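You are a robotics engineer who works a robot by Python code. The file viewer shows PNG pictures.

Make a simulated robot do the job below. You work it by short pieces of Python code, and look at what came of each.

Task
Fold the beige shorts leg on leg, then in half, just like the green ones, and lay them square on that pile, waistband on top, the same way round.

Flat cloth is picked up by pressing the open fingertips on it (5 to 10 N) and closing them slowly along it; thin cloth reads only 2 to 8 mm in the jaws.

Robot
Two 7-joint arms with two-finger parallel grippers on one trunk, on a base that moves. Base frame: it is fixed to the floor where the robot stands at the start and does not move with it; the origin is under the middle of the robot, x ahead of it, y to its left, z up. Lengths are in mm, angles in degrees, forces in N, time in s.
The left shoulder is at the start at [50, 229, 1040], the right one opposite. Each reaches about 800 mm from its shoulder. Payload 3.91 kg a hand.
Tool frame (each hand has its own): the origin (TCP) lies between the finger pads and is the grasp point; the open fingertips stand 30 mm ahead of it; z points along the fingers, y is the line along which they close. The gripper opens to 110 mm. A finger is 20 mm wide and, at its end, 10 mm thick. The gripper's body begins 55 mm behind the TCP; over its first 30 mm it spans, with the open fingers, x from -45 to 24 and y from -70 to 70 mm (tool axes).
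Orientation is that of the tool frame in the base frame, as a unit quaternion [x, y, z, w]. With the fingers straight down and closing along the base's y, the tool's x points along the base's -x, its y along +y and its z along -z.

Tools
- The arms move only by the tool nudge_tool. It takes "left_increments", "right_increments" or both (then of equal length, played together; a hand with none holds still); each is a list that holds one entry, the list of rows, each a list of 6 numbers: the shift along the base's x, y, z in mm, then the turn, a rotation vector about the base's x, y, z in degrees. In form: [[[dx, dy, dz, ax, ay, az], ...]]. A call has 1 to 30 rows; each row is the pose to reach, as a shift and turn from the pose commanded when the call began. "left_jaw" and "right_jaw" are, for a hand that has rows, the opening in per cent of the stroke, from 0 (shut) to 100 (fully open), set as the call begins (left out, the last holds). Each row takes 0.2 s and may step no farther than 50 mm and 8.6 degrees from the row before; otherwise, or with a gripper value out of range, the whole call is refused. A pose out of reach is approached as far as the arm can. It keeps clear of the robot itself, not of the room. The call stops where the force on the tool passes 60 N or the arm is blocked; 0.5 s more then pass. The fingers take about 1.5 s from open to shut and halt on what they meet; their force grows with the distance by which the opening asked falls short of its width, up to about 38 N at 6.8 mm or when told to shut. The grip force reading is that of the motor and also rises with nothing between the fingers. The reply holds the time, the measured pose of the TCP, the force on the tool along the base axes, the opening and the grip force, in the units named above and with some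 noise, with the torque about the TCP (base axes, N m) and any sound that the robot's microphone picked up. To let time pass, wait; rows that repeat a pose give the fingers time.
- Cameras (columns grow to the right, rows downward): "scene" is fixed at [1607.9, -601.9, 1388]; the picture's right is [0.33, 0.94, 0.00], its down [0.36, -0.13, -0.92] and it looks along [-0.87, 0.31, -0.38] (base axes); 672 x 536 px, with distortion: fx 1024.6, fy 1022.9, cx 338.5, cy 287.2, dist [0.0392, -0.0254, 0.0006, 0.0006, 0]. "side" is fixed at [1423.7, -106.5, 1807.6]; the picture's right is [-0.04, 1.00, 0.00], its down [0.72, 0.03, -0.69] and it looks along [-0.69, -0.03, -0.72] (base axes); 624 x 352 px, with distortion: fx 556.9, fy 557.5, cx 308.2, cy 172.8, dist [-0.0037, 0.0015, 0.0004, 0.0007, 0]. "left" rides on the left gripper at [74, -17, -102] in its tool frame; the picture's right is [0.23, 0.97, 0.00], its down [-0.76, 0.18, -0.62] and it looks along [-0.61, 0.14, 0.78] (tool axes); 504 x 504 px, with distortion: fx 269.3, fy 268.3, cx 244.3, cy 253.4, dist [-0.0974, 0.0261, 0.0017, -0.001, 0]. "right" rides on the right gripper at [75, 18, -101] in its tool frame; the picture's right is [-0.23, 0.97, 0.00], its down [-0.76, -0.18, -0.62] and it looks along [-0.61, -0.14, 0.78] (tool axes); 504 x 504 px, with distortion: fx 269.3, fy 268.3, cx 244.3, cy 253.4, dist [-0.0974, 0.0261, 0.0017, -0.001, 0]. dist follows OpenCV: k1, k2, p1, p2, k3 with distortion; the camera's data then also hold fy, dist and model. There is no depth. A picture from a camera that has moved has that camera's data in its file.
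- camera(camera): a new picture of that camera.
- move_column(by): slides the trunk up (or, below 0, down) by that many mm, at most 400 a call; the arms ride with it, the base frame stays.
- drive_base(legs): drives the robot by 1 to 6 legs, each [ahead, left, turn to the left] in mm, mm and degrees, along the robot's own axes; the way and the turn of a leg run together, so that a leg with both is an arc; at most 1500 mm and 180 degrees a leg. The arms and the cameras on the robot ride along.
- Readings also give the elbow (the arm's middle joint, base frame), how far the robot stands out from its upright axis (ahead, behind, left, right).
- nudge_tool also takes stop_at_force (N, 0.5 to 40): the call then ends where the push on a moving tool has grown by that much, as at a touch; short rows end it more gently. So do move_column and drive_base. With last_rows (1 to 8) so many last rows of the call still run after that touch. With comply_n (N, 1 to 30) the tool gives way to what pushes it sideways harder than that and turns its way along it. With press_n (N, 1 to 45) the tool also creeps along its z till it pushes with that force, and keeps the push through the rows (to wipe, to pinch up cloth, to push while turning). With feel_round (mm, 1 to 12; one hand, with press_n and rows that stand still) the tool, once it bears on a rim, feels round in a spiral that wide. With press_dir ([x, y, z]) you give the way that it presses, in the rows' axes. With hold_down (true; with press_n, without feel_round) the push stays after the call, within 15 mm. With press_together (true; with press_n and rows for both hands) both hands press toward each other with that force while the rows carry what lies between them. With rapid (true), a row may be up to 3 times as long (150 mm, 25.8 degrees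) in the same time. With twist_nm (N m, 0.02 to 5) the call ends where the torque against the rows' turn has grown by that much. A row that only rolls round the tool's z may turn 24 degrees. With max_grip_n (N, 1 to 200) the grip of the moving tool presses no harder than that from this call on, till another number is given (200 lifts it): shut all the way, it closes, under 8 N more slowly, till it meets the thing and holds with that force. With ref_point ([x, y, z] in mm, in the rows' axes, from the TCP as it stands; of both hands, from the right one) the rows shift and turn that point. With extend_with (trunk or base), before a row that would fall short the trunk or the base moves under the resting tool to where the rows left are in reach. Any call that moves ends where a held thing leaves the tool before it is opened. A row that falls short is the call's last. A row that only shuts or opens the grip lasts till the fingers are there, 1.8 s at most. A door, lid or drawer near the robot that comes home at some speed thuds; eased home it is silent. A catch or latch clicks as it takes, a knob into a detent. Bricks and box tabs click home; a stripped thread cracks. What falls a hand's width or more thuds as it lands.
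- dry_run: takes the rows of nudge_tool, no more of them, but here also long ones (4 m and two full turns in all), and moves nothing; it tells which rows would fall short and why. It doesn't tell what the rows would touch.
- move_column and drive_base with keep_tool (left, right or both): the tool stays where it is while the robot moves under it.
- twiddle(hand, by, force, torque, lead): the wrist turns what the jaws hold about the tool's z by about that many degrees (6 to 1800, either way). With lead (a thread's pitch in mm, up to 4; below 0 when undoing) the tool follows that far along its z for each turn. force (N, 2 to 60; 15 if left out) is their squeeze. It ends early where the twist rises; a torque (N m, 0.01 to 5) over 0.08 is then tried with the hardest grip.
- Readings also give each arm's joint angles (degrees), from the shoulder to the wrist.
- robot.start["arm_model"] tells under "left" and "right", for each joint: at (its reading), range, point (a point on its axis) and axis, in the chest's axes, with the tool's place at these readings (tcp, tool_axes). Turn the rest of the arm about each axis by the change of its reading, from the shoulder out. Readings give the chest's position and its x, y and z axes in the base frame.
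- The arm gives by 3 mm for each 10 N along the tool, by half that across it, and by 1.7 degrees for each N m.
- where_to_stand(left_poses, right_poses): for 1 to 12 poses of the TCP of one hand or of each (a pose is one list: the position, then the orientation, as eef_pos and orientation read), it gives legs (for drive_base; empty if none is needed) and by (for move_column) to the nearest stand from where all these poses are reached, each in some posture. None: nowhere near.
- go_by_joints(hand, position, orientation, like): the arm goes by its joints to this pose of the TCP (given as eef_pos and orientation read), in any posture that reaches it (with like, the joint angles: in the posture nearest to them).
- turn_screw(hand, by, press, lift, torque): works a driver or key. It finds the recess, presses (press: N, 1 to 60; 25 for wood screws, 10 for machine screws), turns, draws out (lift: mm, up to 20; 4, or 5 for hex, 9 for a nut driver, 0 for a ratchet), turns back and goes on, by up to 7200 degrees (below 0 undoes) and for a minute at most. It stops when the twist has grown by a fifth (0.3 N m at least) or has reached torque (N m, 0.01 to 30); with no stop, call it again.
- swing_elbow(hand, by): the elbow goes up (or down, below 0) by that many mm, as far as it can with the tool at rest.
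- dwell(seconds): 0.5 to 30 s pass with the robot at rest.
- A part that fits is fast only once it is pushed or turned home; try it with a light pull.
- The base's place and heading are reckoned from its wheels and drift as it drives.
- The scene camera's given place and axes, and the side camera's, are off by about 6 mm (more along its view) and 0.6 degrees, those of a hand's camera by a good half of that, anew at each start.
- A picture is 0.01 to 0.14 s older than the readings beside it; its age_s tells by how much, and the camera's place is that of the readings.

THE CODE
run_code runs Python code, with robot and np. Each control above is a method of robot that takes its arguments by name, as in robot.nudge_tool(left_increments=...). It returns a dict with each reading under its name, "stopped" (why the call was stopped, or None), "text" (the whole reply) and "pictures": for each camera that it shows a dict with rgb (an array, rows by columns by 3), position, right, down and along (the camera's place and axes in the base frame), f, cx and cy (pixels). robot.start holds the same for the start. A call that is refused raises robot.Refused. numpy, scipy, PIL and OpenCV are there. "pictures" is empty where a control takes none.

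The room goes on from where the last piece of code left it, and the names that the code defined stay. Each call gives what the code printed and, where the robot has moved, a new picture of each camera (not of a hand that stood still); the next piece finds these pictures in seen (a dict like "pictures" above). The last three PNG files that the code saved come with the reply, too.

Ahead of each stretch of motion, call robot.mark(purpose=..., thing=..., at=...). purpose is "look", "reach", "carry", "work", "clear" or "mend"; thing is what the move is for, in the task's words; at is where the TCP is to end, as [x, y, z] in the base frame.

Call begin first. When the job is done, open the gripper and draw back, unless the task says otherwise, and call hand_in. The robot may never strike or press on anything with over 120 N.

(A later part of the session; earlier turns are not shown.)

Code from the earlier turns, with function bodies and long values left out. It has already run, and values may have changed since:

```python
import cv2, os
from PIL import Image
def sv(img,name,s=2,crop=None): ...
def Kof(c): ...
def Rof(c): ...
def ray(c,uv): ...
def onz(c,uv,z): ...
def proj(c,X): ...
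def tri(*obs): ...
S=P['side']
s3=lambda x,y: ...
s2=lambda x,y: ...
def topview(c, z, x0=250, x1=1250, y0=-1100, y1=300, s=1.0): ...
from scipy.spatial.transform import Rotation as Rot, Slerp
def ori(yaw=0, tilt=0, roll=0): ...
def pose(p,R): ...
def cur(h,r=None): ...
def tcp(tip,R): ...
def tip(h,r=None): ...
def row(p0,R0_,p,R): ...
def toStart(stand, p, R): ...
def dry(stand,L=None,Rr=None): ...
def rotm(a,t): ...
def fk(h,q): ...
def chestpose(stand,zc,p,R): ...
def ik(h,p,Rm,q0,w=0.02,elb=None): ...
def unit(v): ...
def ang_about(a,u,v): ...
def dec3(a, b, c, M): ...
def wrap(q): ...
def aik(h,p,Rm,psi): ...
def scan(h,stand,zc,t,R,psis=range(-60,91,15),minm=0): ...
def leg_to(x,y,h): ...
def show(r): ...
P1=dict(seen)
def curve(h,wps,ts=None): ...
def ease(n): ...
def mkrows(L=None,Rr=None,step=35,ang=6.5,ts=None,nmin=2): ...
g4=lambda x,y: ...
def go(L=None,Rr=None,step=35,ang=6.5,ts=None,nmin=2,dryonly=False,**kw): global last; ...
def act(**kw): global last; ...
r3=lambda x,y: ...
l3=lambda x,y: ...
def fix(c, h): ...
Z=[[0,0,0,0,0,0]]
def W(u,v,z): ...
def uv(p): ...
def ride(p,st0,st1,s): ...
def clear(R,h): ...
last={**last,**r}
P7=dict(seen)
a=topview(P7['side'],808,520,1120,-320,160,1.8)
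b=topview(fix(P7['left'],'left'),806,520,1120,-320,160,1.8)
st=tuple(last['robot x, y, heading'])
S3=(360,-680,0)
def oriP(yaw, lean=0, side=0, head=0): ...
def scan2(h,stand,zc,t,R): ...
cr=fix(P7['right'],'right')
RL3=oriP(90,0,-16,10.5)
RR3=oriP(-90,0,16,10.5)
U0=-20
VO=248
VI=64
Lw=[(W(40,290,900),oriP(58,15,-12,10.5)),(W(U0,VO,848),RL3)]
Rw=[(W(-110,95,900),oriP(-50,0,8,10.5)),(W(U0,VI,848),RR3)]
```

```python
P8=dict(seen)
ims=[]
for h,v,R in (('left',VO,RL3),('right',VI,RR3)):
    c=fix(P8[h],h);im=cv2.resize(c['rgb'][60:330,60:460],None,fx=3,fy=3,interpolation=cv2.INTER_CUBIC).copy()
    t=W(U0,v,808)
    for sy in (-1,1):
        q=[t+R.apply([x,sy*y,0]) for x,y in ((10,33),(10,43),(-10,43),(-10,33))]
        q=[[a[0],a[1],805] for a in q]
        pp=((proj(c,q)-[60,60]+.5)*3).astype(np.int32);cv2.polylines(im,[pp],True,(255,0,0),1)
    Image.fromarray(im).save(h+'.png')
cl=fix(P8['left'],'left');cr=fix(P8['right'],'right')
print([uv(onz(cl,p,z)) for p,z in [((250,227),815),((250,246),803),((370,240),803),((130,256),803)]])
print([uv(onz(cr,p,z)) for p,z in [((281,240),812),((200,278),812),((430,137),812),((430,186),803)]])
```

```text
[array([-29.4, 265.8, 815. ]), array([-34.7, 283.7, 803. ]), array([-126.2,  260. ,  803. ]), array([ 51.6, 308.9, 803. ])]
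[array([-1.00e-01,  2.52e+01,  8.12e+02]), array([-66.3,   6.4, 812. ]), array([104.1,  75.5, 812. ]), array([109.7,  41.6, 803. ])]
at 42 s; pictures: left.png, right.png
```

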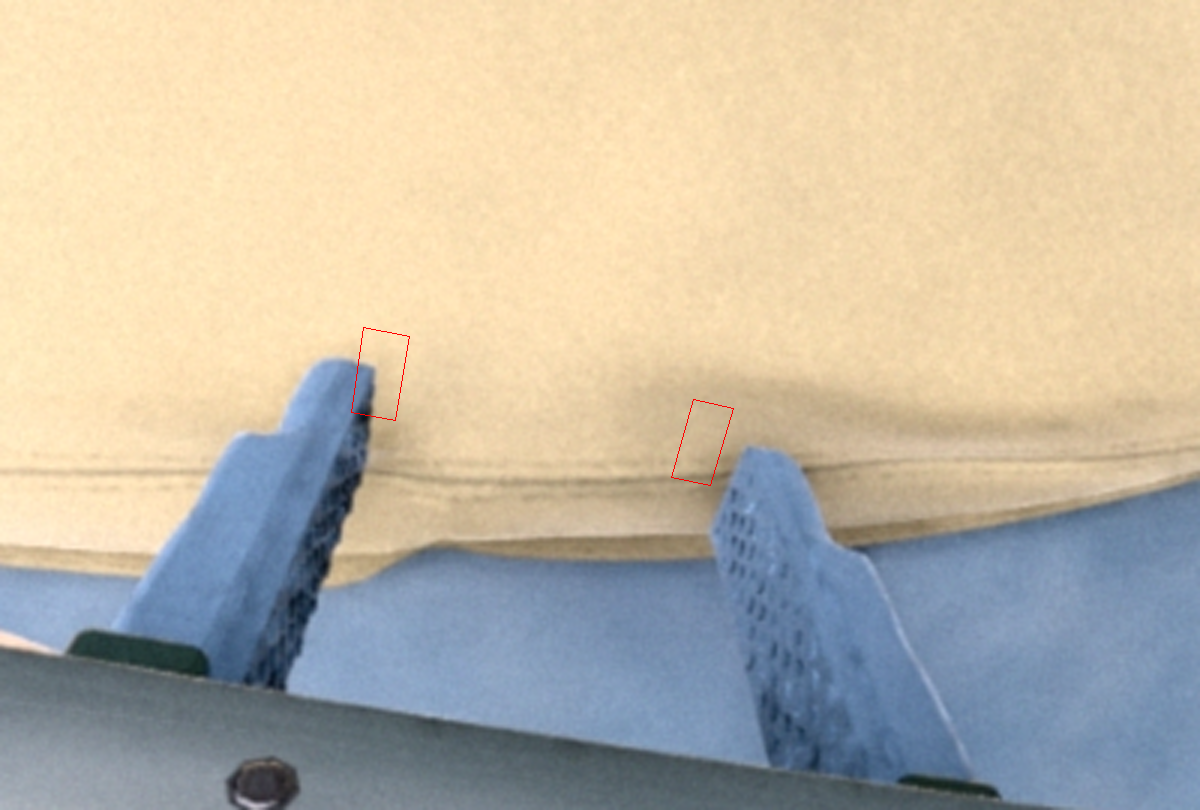

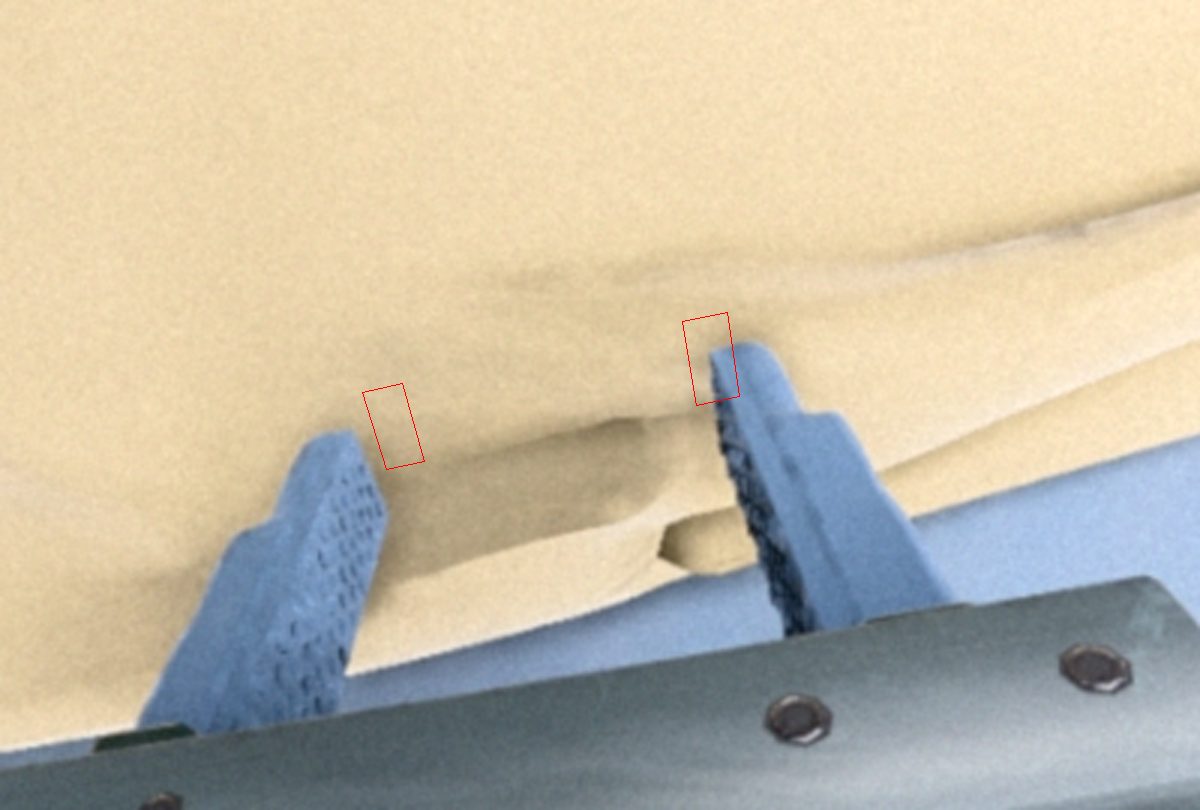

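```python
VO=244
r=go(L=[(W(U0,VO,815),RL3)],Rr=[(W(U0,VI,815),RR3)],step=12,nmin=4)
robot.mark(purpose='work',thing='beige shorts, pinch up all layers on the halfway line',at=tcp(W(U0,VO,807),RL3).tolist())
r=act(left_increments=[Z*8],right_increments=[Z*8],press_n=8,press_dir=[0,0,-1])
if min(last['left_ft_force'][2],last['right_ft_force'][2])>5:
    r=act(left_increments=[Z*3],right_increments=[Z*3],press_n=8,press_dir=[0,0,-1],left_jaw=0,right_jaw=0)
```

```text
stopped: None t 43.7 base [340.1, -150.1, -0.1] chest z 1039.9
  left tip [822.7   7.4 815.4] F [0.1, 0.7, 0.9] gap 64.0 gf 0.1 q [111.2, 44.0, -120.8, 101.3, -68.6, 58.3, -31.9]
  right tip [ 856.  -169.6  815.7] F [0.2, -0.4, -0.5] gap 63.4 gf 0.1 q [92.5, 20.5, -96.2, 78.8, -75.4, 73.7, -44.7]
   ["left joints allow a turn about the tool's z of: [140.0, -210.0]", "right joints allow a turn about the tool's z of: [240.0, -120.0]", 'stops so far: 1']
stopped: None t 45.4 base [340.1, -150.1, -0.1] chest z 1039.9
  left tip [822.8   7.3 806.6] F [0.0, 0.8, 8.2] gap 64.0 gf 0.1 q [110.0, 43.9, -121.1, 101.1, -69.5, 57.2, -31.8]
  right tip [ 855.8 -169.4  810.7] F [0.6, -0.6, 7.2] gap 63.4 gf 0.2 q [91.9, 20.5, -96.3, 78.6, -75.8, 73.2, -44.8]
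   ["left joints allow a turn about the tool's z of: [140.0, -210.0]", "right joints allow a turn about the tool's z of: [240.0, -120.0]", 'stops so far: 1']
stopped: None t 51.1 base [340.1, -150.1, -0.1] chest z 1039.9
  left tip [823.6   6.9 806.9] F [2.2, -0.4, 6.2] gap 7.7 gf 24.0 q [110.1, 44.1, -121.0, 101.7, -70.5, 56.7, -31.4]
  right tip [ 854.5 -168.5  810.6] F [-1.6, -0.6, 8.9] gap 7.7 gf 20.7 q [91.7, 20.6, -96.0, 78.7, -75.6, 73.2, -44.9]
   ["left joints allow a turn about the tool's z of: [140.0, -210.0]", "right joints allow a turn about the tool's z of: [240.0, -120.0]", 'stops so far: 1']
at 51 s; pictures: scene, right, left, side
```

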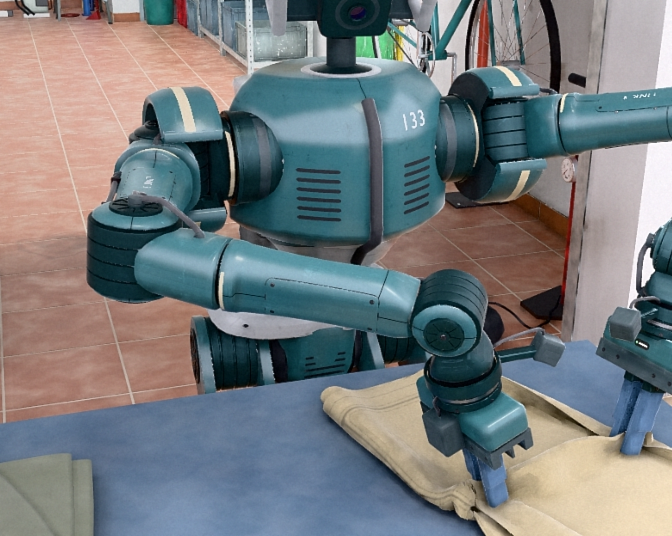

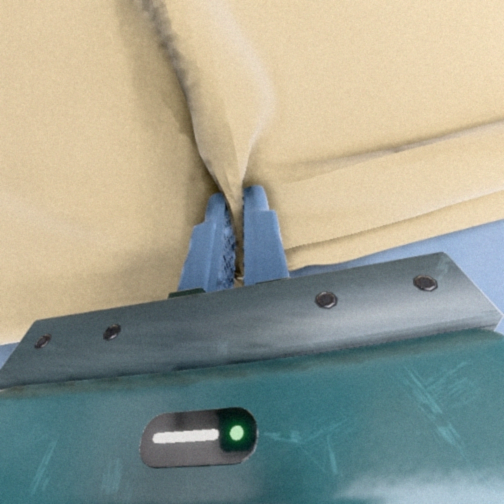

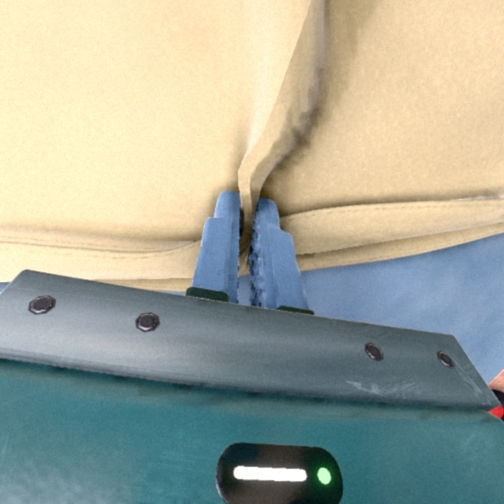

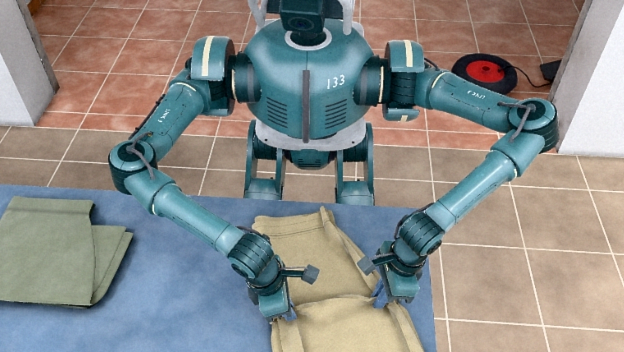

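```python
robot.mark(purpose='work',thing='beige shorts, fold in half',at=tcp(W(U0-5,VO,865),RL3).tolist())
r=go(L=[(W(U0-5,VO,866),RL3)],Rr=[(W(U0-5,VI,868),RR3)],step=14,nmin=5)
P9=dict(seen)
```

```text
stopped: None t 52.7 base [340.1, -150.1, -0.1] chest z 1039.8
  left tip [816.7   6.  862.1] F [0.7, -2.6, -0.8] gap 7.7 gf 23.7 q [115.2, 45.2, -117.2, 102.2, -65.5, 64.6, -31.1]
  right tip [ 851.2 -170.6  864.1] F [-0.3, 2.9, -0.9] gap 7.4 gf 19.9 q [96.6, 21.2, -93.4, 80.1, -73.0, 78.4, -42.7]
   ["left joints allow a turn about the tool's z of: [140.0, -210.0]", "right joints allow a turn about the tool's z of: [240.0, -130.0]", 'stops so far: 1']
at 53 s; pictures: scene, right, left, side
```

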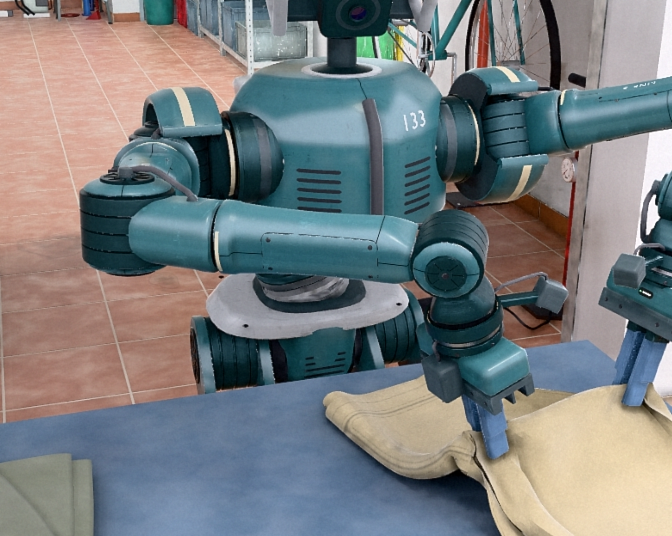

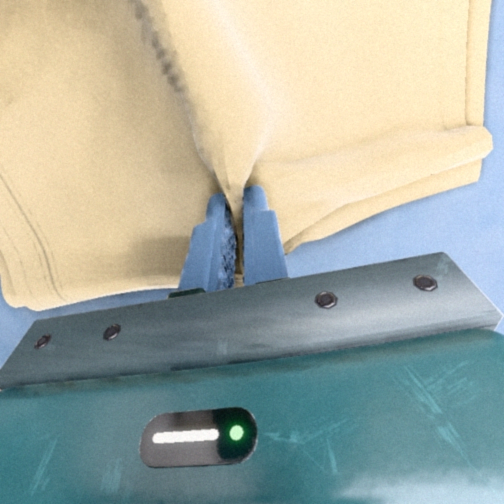

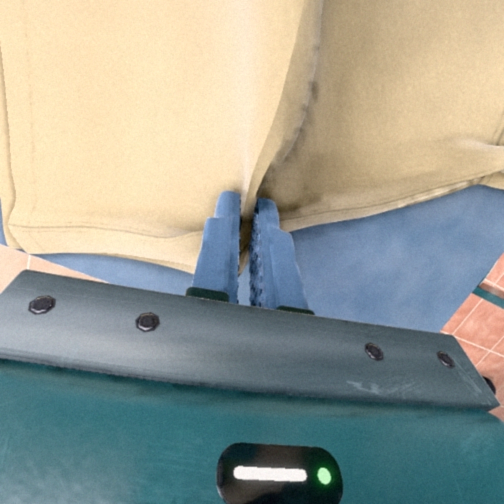

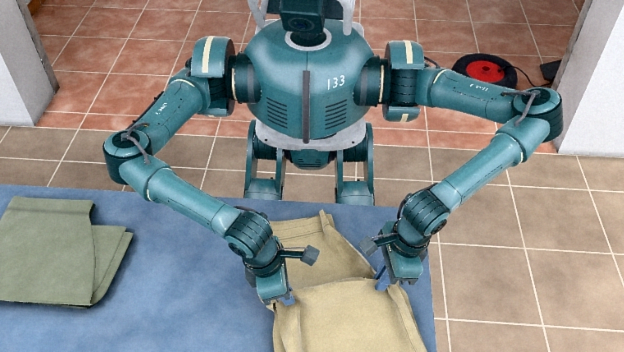

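```python
robot.mark(purpose='work',thing='beige shorts, fold in half',at=[600,-75,1135])
r=robot.move_column(by=120);last={**last,**r};show(last)
HALF=89
def pair(x,y,z,head=0,lean=0,half=None):
    half=HALF if half is None else half
    v=np.array([-np.sin(np.radians(head)),np.cos(np.radians(head)),0]);c=np.array([x,y,z],float)
    return (c+half*v+[0,0,-1],oriP(90,lean,-16,head)),(c-half*v+[0,0,1],oriP(-90,lean,16,head))
def go2(ps,**kw):
    return go(L=[p[0] for p in ps],Rr=[p[1] for p in ps],**kw)
print(np.linalg.norm(tip('left')-tip('right')))
r=go2([pair(795,-95,1060,8.5),pair(605,-165,1105,0)],ts=[0,.35,1],step=28)
```

```text
stopped: None t 54.8 base [340.1, -150.1, -0.1] chest z 1159.1
  left tip [817.5   6.  980.4] F [0.7, -3.2, -0.8] gap 7.7 gf 24.0 q [115.8, 44.9, -118.2, 102.0, -65.0, 64.0, -31.4]
  right tip [ 851.6 -170.8  983. ] F [-0.1, 3.0, -1.4] gap 7.4 gf 19.8 q [96.8, 21.3, -93.8, 80.0, -72.6, 78.1, -42.8]
180.0522470629781
stopped: None t 58.6 base [340.1, -150.1, -0.1] chest z 1160.2
  left tip [ 604.8  -75.3 1104.9] F [-0.1, -2.4, -0.9] gap 7.4 gf 24.3 q [138.4, 45.0, -102.3, 133.7, -47.8, 68.6, -7.5]
  right tip [ 604.8 -254.9 1106.4] F [0.2, 2.3, -2.2] gap 7.4 gf 19.4 q [117.4, 50.6, -79.7, 135.0, -54.9, 83.0, -1.7]
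   ["left joints allow a turn about the tool's z of: [180.0, -200.0]", "right joints allow a turn about the tool's z of: [200.0, -180.0]", 'stops so far: 1']
at 59 s; pictures: scene, right, left, side
```

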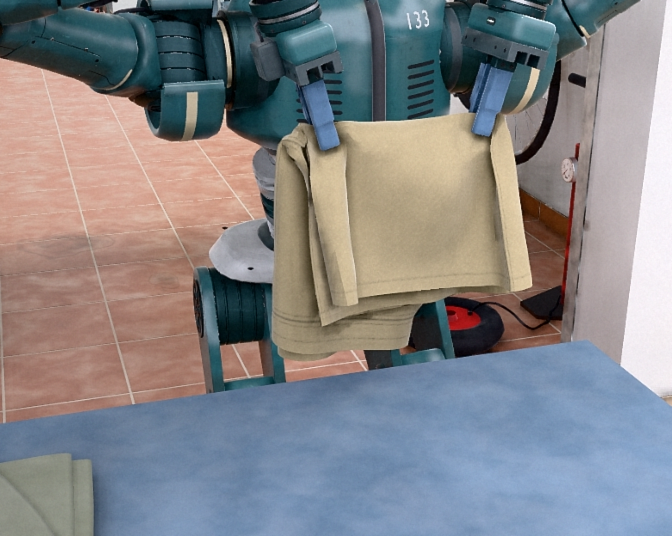

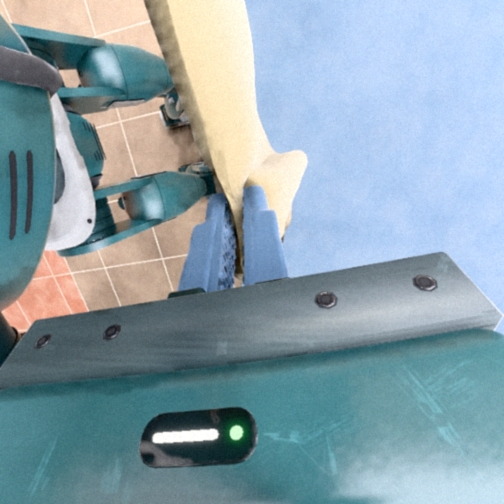

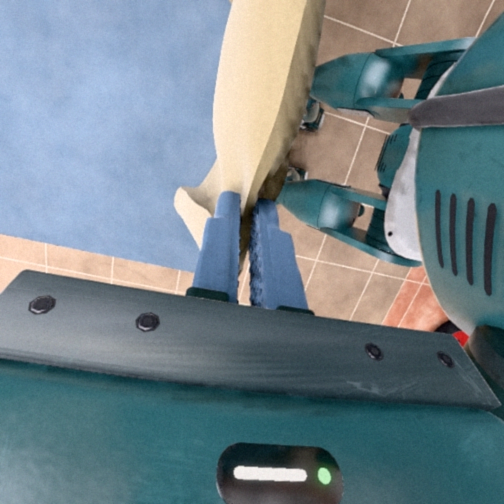

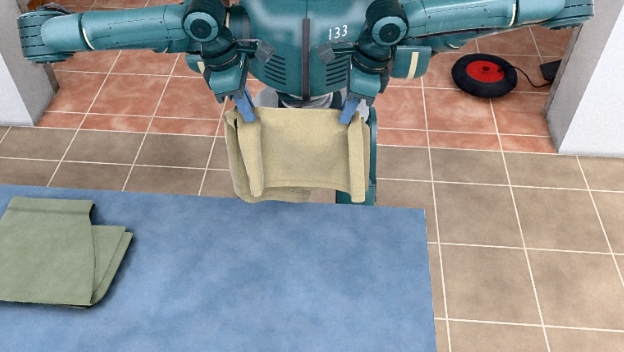

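```python
P10=dict(seen)
sv(P10['scene']['rgb'],'a.png',4,(250,80,560,380));sv(P10['side']['rgb'],'b.png',7,(210,80,390,220))
def onx(c,uv_,x):
    o,d=ray(c,uv_); return (o+d*(x-o[0])/d[0]).round()
```

```text
at 59 s; pictures: a.png, b.png
```

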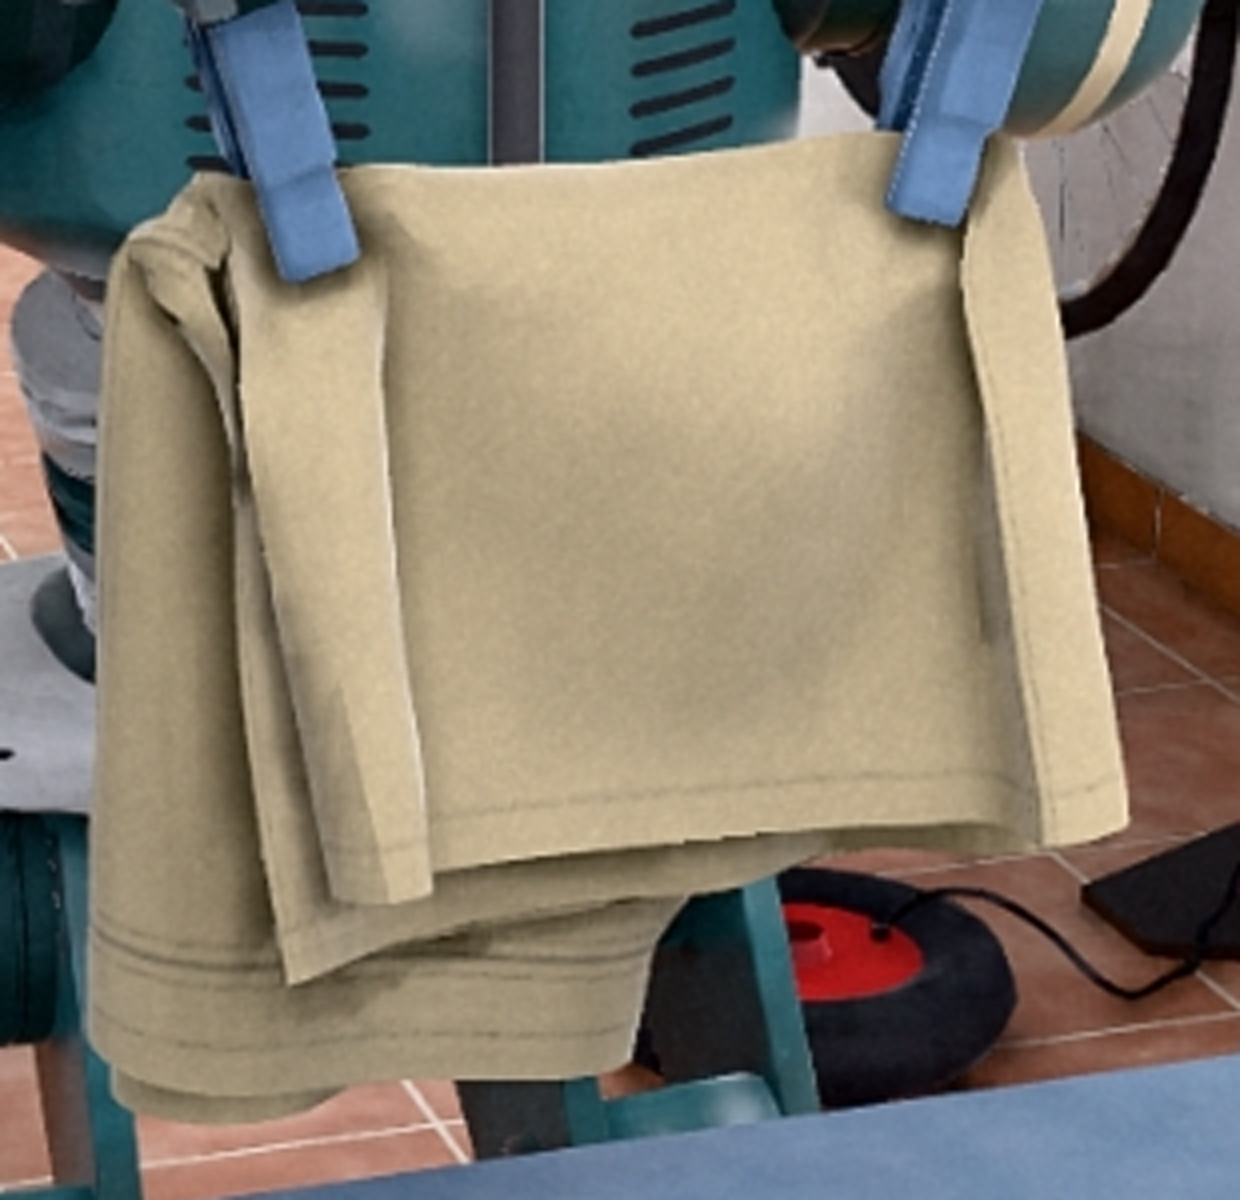

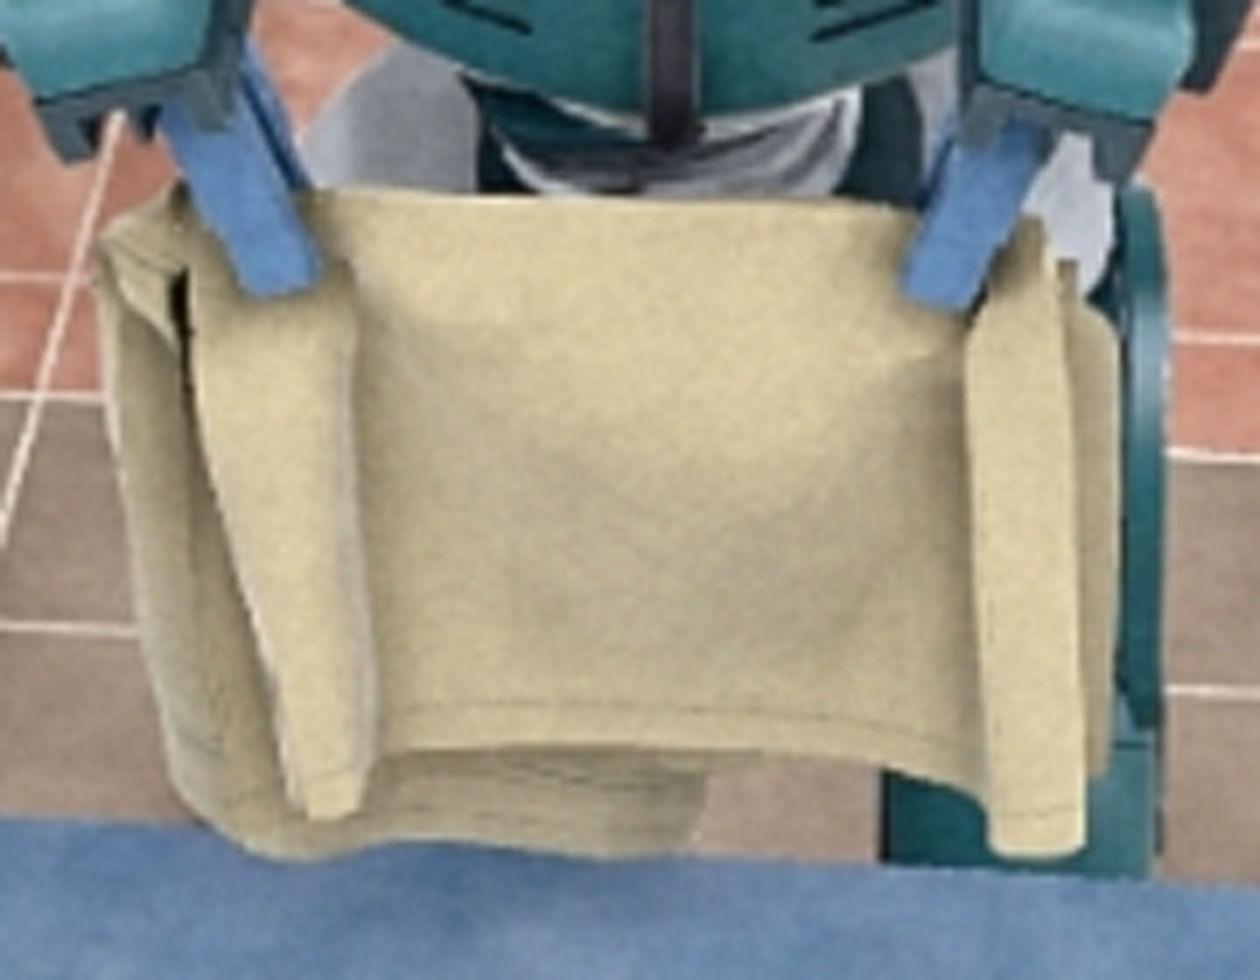

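```python
a4=lambda x,y:(250+(x+.5)/4-.5,80+(y+.5)/4-.5)
b7=lambda x,y:(210+(x+.5)/7-.5,80+(y+.5)/7-.5)
Cs,Ss=P10['scene'],P10['side']
for n,a,b in [('R fingertip',(320,272),(285,293)),('L fingertip',(922,218),(932,306)),('hem outer',(1085,838),(1038,856)),('hem inner',(400,902),(330,818)),('waist low R',(230,1122),(300,858)),('waist L corner',(632,1062),(690,848)),('crotch',(122,245),(100,240))]:
    print(n,tri((Cs,a4(*a)),(Ss,b7(*b))))
print('seam fold',[onx(Cs,a4(*p),590) for p in [(110,280),(95,600),(88,1000)]],[onx(Ss,b7(*p),590) for p in [(98,260),(125,520),(170,770)]])
print('outer edge',[onx(Ss,b7(*p),605) for p in [(1075,265),(1120,340),(1105,770)]])
print(tip('left'),tip('right'))
# pile, from the side camera and from the right camera at the first stand
print('side',[onz(S,s3(*p),823).round() for p in [(42,590),(280,601),(272,912),(5,899),(377,680),(399,698)]])
cr=fix(P1['right'],'right')
print('right',[onz(cr,g4(*p),823).round() for p in [(76,455),(634,74),(1134,714),(500,1002),(1052,128),(1120,138)]])
```

```text
R fingertip (array([ 614.2, -254.9, 1109. ]), [5.3, 5.3])
L fingertip (array([ 611.3,  -77.4, 1108.2]), [5.2, 5.2])
hem outer (array([657.4, -38.3, 934.6]), [5.3, 5.3])
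hem inner (array([ 661.2, -248.5,  946.2]), [5.7, 5.7])
waist low R (array([ 592.7, -273.5,  850.6]), [8.0, 8.0])
waist L corner (array([ 582.1, -144.7,  846.4]), [5.1, 5.1])
crotch (array([ 605.1, -306.3, 1118.4]), [5.2, 5.2])
seam fold [array([ 590., -310., 1109.]), array([ 590., -316., 1020.]), array([ 590., -321.,  901.])] [array([ 590., -308., 1093.]), array([ 590., -311.,  991.]), array([ 590., -308.,  880.])]
outer edge [array([ 605.,  -35., 1114.]), array([ 605.,  -21., 1087.]), array([605., -11., 910.])]
[ 604.8         -75.31931109 1104.87658828] [ 604.79679838 -254.90722289 1106.44052957]
side [array([ 582., -838.,  823.]), array([ 586., -647.,  823.]), array([ 858., -567.,  823.]), array([ 855., -750.,  823.]), array([ 660., -550.,  823.]), array([ 676., -529.,  823.])]
right [array([ 582., -835.,  823.]), array([ 588., -640.,  823.]), array([ 858., -560.,  823.]), array([ 852., -834.,  823.]), array([ 658., -544.,  823.]), array([ 671., -527.,  823.])]
at 59 s; pictures: none, as the robot has not moved
```

```python
lg=leg_to(336,-676,-0.6);print(lg)
robot.mark(purpose='carry',thing='folded beige shorts, to the green pile',at=[601,-602,1134])
r=robot.drive_base(legs=[lg]);last={**last,**r};show(last);print(r['text'].split('\n')[-3:])
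```

```text
[-0.8874060109542735, -525.9169019879196, -0.5]
stopped: None t 64.0 base [344.3, -673.0, -0.4] chest z 1160.0
  left tip [ 602.8 -597.6 1104.5] F [-0.1, -2.0, -1.0] gap 7.4 gf 23.3 q [138.3, 44.9, -102.3, 133.7, -47.8, 68.6, -7.4]
  right tip [ 601.2 -776.5 1106. ] F [0.4, 1.4, -2.0] gap 7.4 gf 19.8 q [117.3, 50.5, -79.8, 134.8, -54.9, 83.1, -1.8]
['chest position: [342.4, -672.1, 1160.0]', 'chest axes: [[0.9999, -0.0113, -0.0001], [0.0113, 0.9999, 0.001], [0.0001, -0.001, 1.0]]', 'stops so far: 1']
at 64 s; pictures: scene, right, left, side
```

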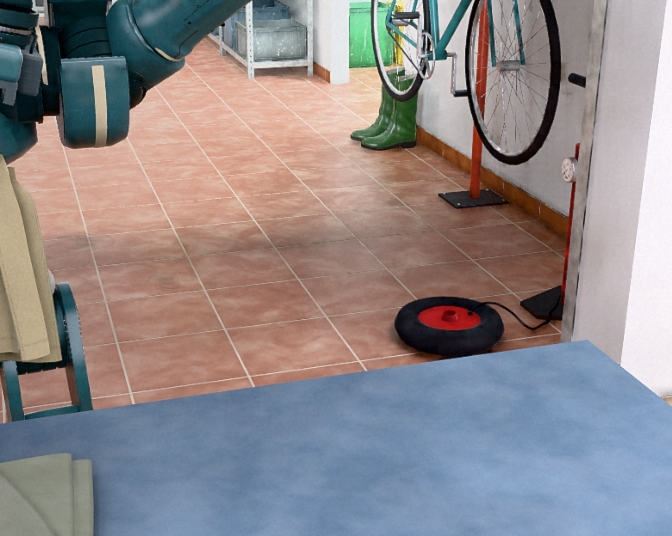

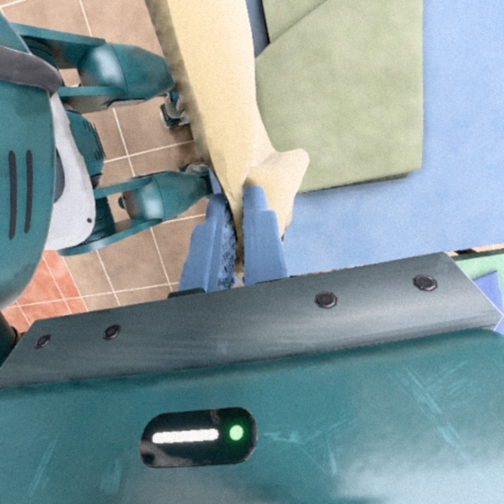

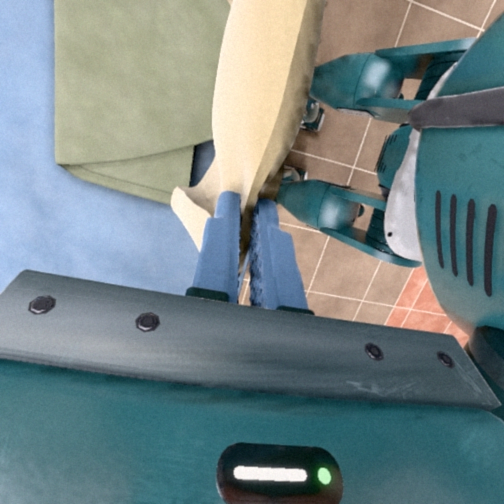

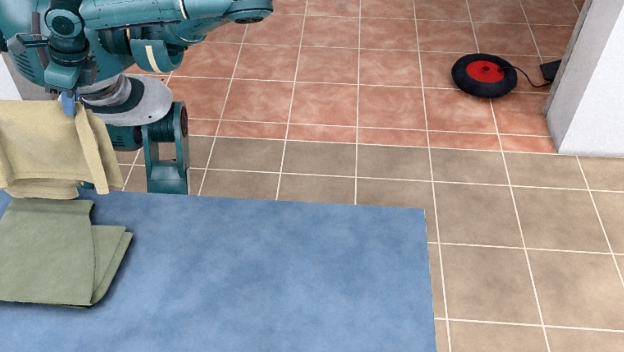

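```python
P11=dict(seen)
cl=fix(P11['left'],'left');cr=fix(P11['right'],'right')
print('left cam',[onz(cl,p,823).round() for p in [(56,163),(55,5),(191,146),(140,158)]])
print('right cam',[onz(cr,p,823).round() for p in [(421,169),(422,5),(303,189),(258,60),(270,42)]])
print('raw left cam',[onz(P11['left'],p,823).round() for p in [(56,163),(55,5),(191,146)]])
print('raw right cam',[onz(P11['right'],p,823).round() for p in [(421,169),(422,5),(303,189)]])
Ss=P11['side']
print('finger in side',onx(Ss,(69,115),613))
a=topview(cl,823,500,950,-920,-450,1.8);b=topview(cr,823,500,950,-920,-450,1.8)
Image.fromarray(np.hstack([a,b])).save('t1.png')
sv(Ss['rgb'],'b.png',6,(0,80,170,320))
```

```text
left cam [array([ 866., -553.,  823.]), array([ 864., -752.,  823.]), array([ 669., -613.,  823.]), array([ 741., -582.,  823.])]
right cam [array([ 855., -834.,  823.]), array([ 859., -623.,  823.]), array([ 671., -830.,  823.]), array([ 638., -640.,  823.]), array([ 659., -622.,  823.])]
raw left cam [array([ 869., -554.,  823.]), array([ 867., -755.,  823.]), array([ 670., -615.,  823.])]
raw right cam [array([ 852., -827.,  823.]), array([ 856., -616.,  823.]), array([ 668., -823.,  823.])]
finger in side [ 613. -605. 1107.]
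at 64 s; pictures: t1.png, b.png
```

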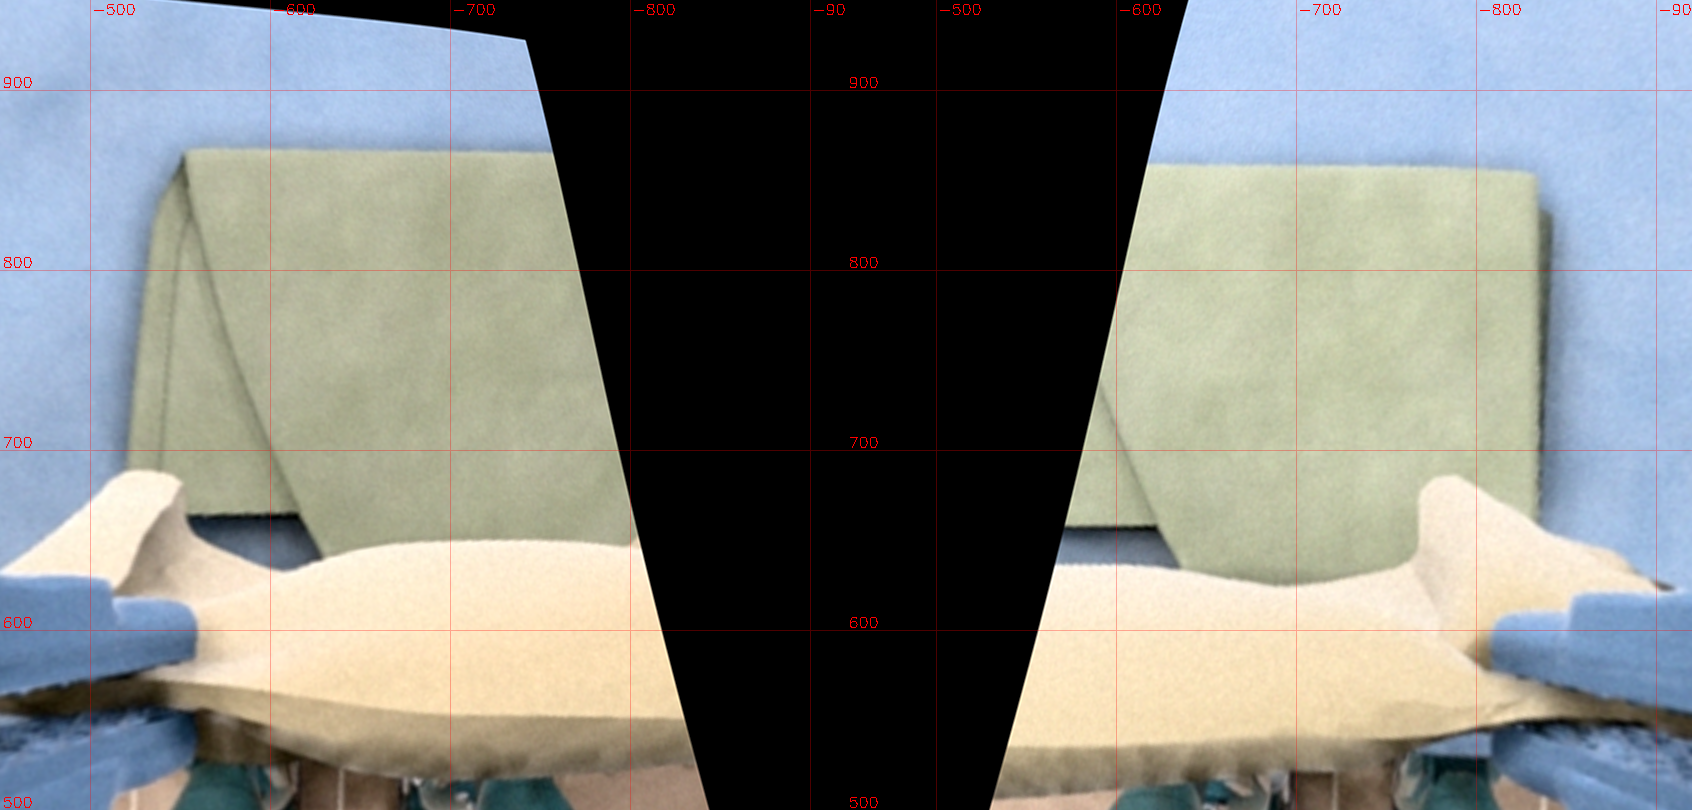

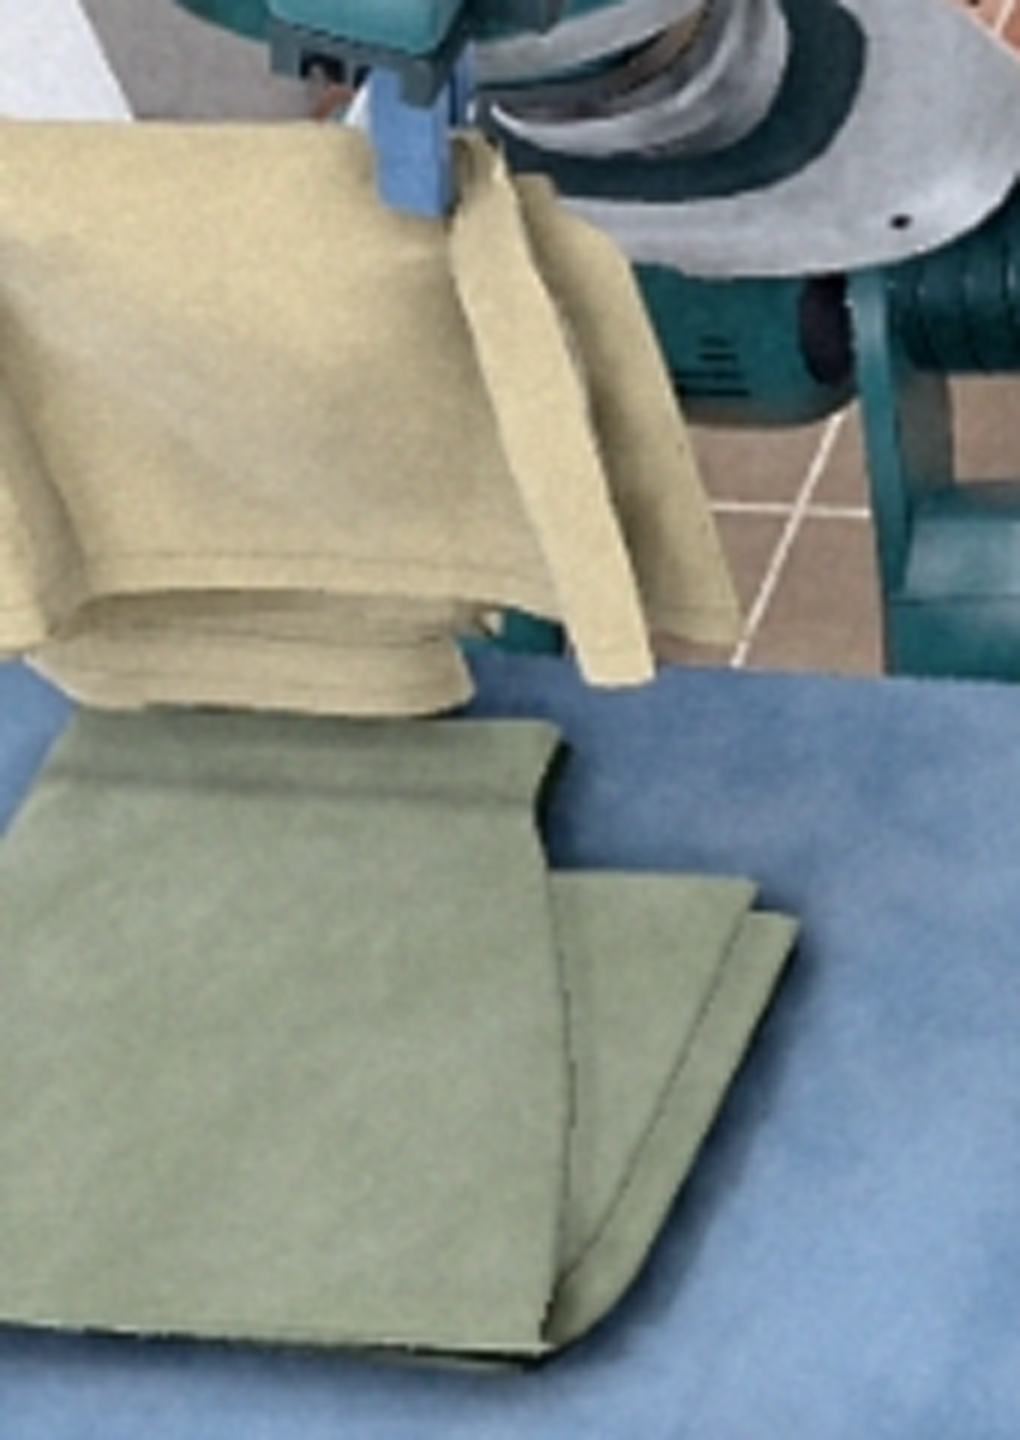

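```python
YM=-685.5;HD=-0.8
A=[pair(552,YM,1080,HD,-14),pair(535,YM,992,HD,-25)]
B=[pair(600,YM,978,HD,-25),pair(700,YM,932,HD,-25),pair(790,YM,875,HD,-25),pair(836,YM,845,HD,-25)]
print(robot.dry_run(**mkrows([p[0] for p in A+B],[p[1] for p in A+B]))['text'])
robot.mark(purpose='carry',thing='folded beige shorts, onto the green pile',at=tcp(*B[-1][0]).tolist())
r=go2(A,ts=[0,.48,1],step=16,ang=4)
```

```text
every row is in reach
stopped: None t 68.4 base [344.3, -672.7, -0.4] chest z 1160.7
  left tip [ 536.1 -595.7  990.6] F [-1.0, -1.1, -0.4] gap 7.4 gf 22.9 q [119.0, 42.7, -113.9, 139.3, -50.0, 57.7, -8.5]
  right tip [ 533.7 -773.3  993.2] F [0.3, 0.8, -2.6] gap 7.0 gf 17.1 q [98.4, 51.9, -92.4, 140.9, -58.3, 73.1, -1.7]
   ["left joints allow a turn about the tool's z of: [180.0, -220.0]", "right joints allow a turn about the tool's z of: [210.0, -180.0]", 'stops so far: 1']
at 68 s; pictures: scene, right, left, side
```

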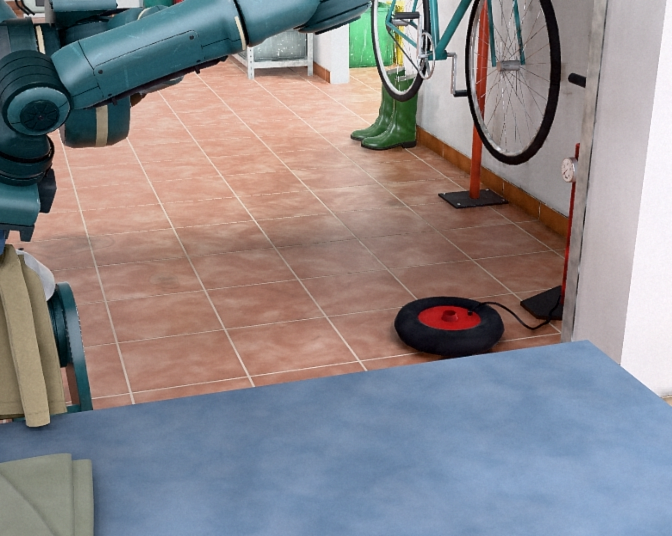

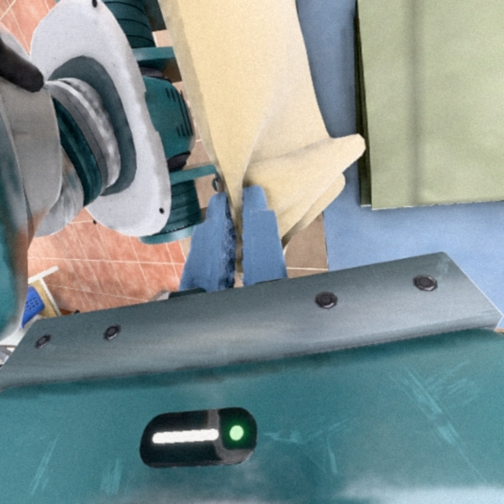

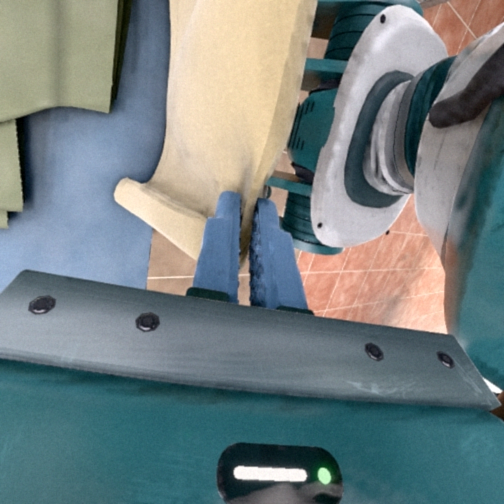

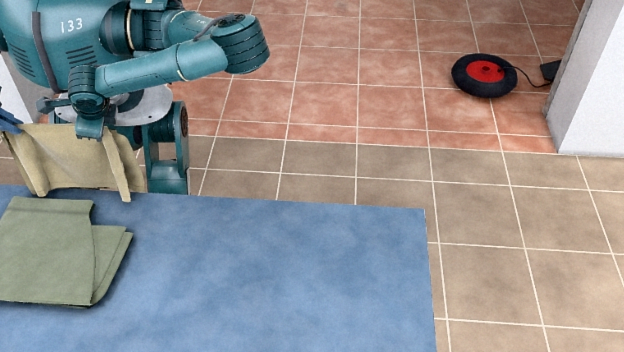

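```python
P12=dict(seen)
cl=fix(P12['left'],'left');cr=fix(P12['right'],'right')
print('outer hem tip',tri((P12['scene'],(38,426)),(P12['side'],(126,201)),(cl,(119,192))))
print('inner hem tip',tri((P12['side'],(41,196)),(cr,(362,143))))
print('green waist',[onz(cl,p,822).round() for p in [(108,112),(117,3)]],[onz(cr,p,822).round() for p in [(372,209),(357,3),(500,202)]])
sv(P12['side']['rgb'],'b.png',7,(0,100,170,250));sv(P12['scene']['rgb'],'a.png',4,(0,230,160,536))
```

```text
outer hem tip (array([ 584.8, -571.2,  825.1]), [12.4, 3.5, 9.9])
inner hem tip (array([ 584.8, -765.9,  832.2]), [2.1, 2.1])
green waist [array([ 597., -633.,  822.]), array([ 595., -718.,  822.])] [array([ 587., -833.,  822.]), array([ 590., -650.,  822.]), array([ 695., -835.,  822.])]
at 68 s; pictures: b.png, a.png
```

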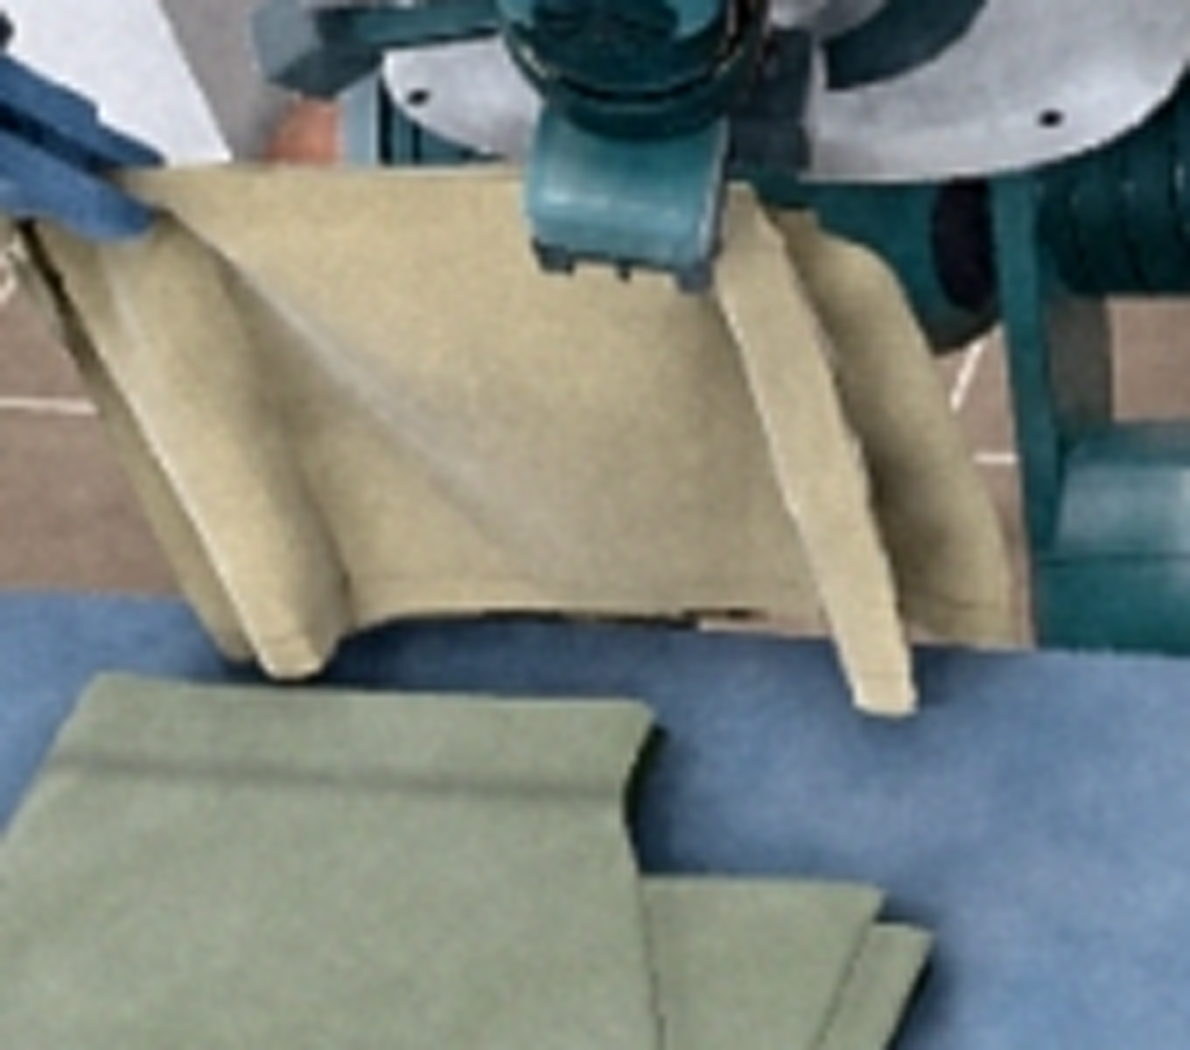

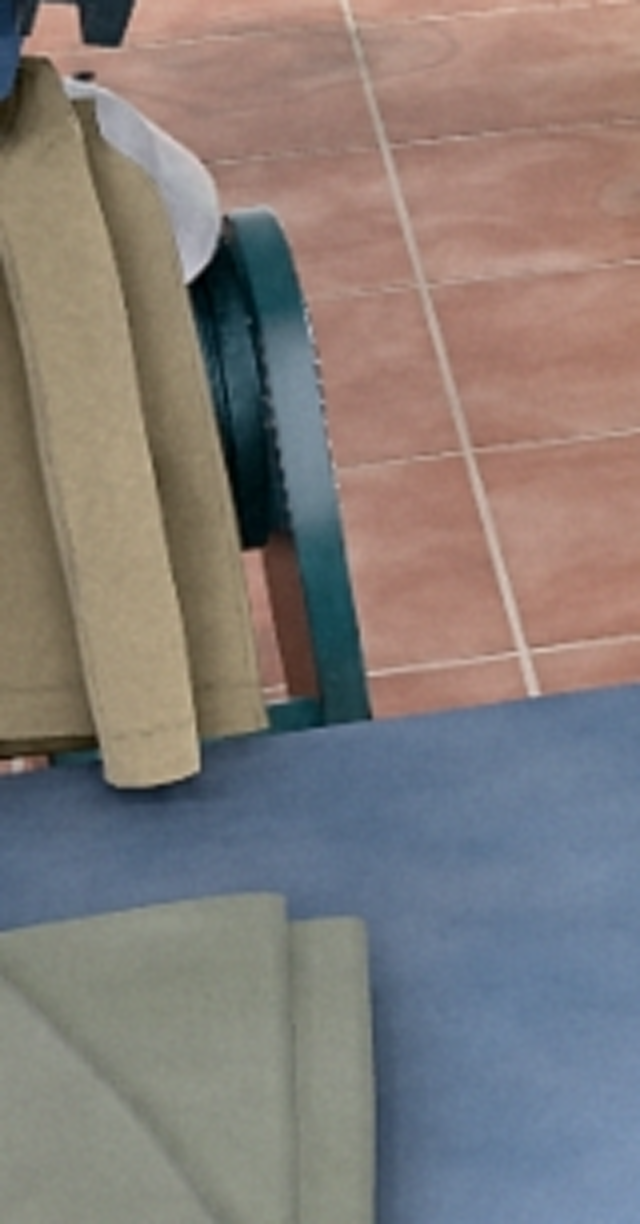

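```python
YM=-686.5
B=[pair(533,YM,973,HD,-25),pair(600,YM,965,HD,-25),pair(700,YM,927,HD,-25),pair(785,YM,878,HD,-25),pair(832,YM,847,HD,-25)]
r=go2(B,ts=[0,.1,.3,.57,.83,1],step=20,ang=4)
P13=dict(seen)
```

```text
stopped: None t 75.0 base [344.3, -672.7, -0.4] chest z 1160.1
  left tip [ 832.  -597.6  847.7] F [-2.8, -0.3, 3.6] gap 7.7 gf 24.5 q [89.2, 16.8, -115.3, 58.8, -48.2, 78.8, -55.3]
  right tip [ 829.5 -775.   850.6] F [-4.0, 1.2, 4.4] gap 7.4 gf 20.7 q [81.2, 21.9, -98.0, 59.8, -62.9, 86.7, -51.7]
   ["left joints allow a turn about the tool's z of: [120.0, -240.0]", "right joints allow a turn about the tool's z of: [240.0, -120.0]", 'stops so far: 1']
at 75 s; pictures: scene, right, left, side
```

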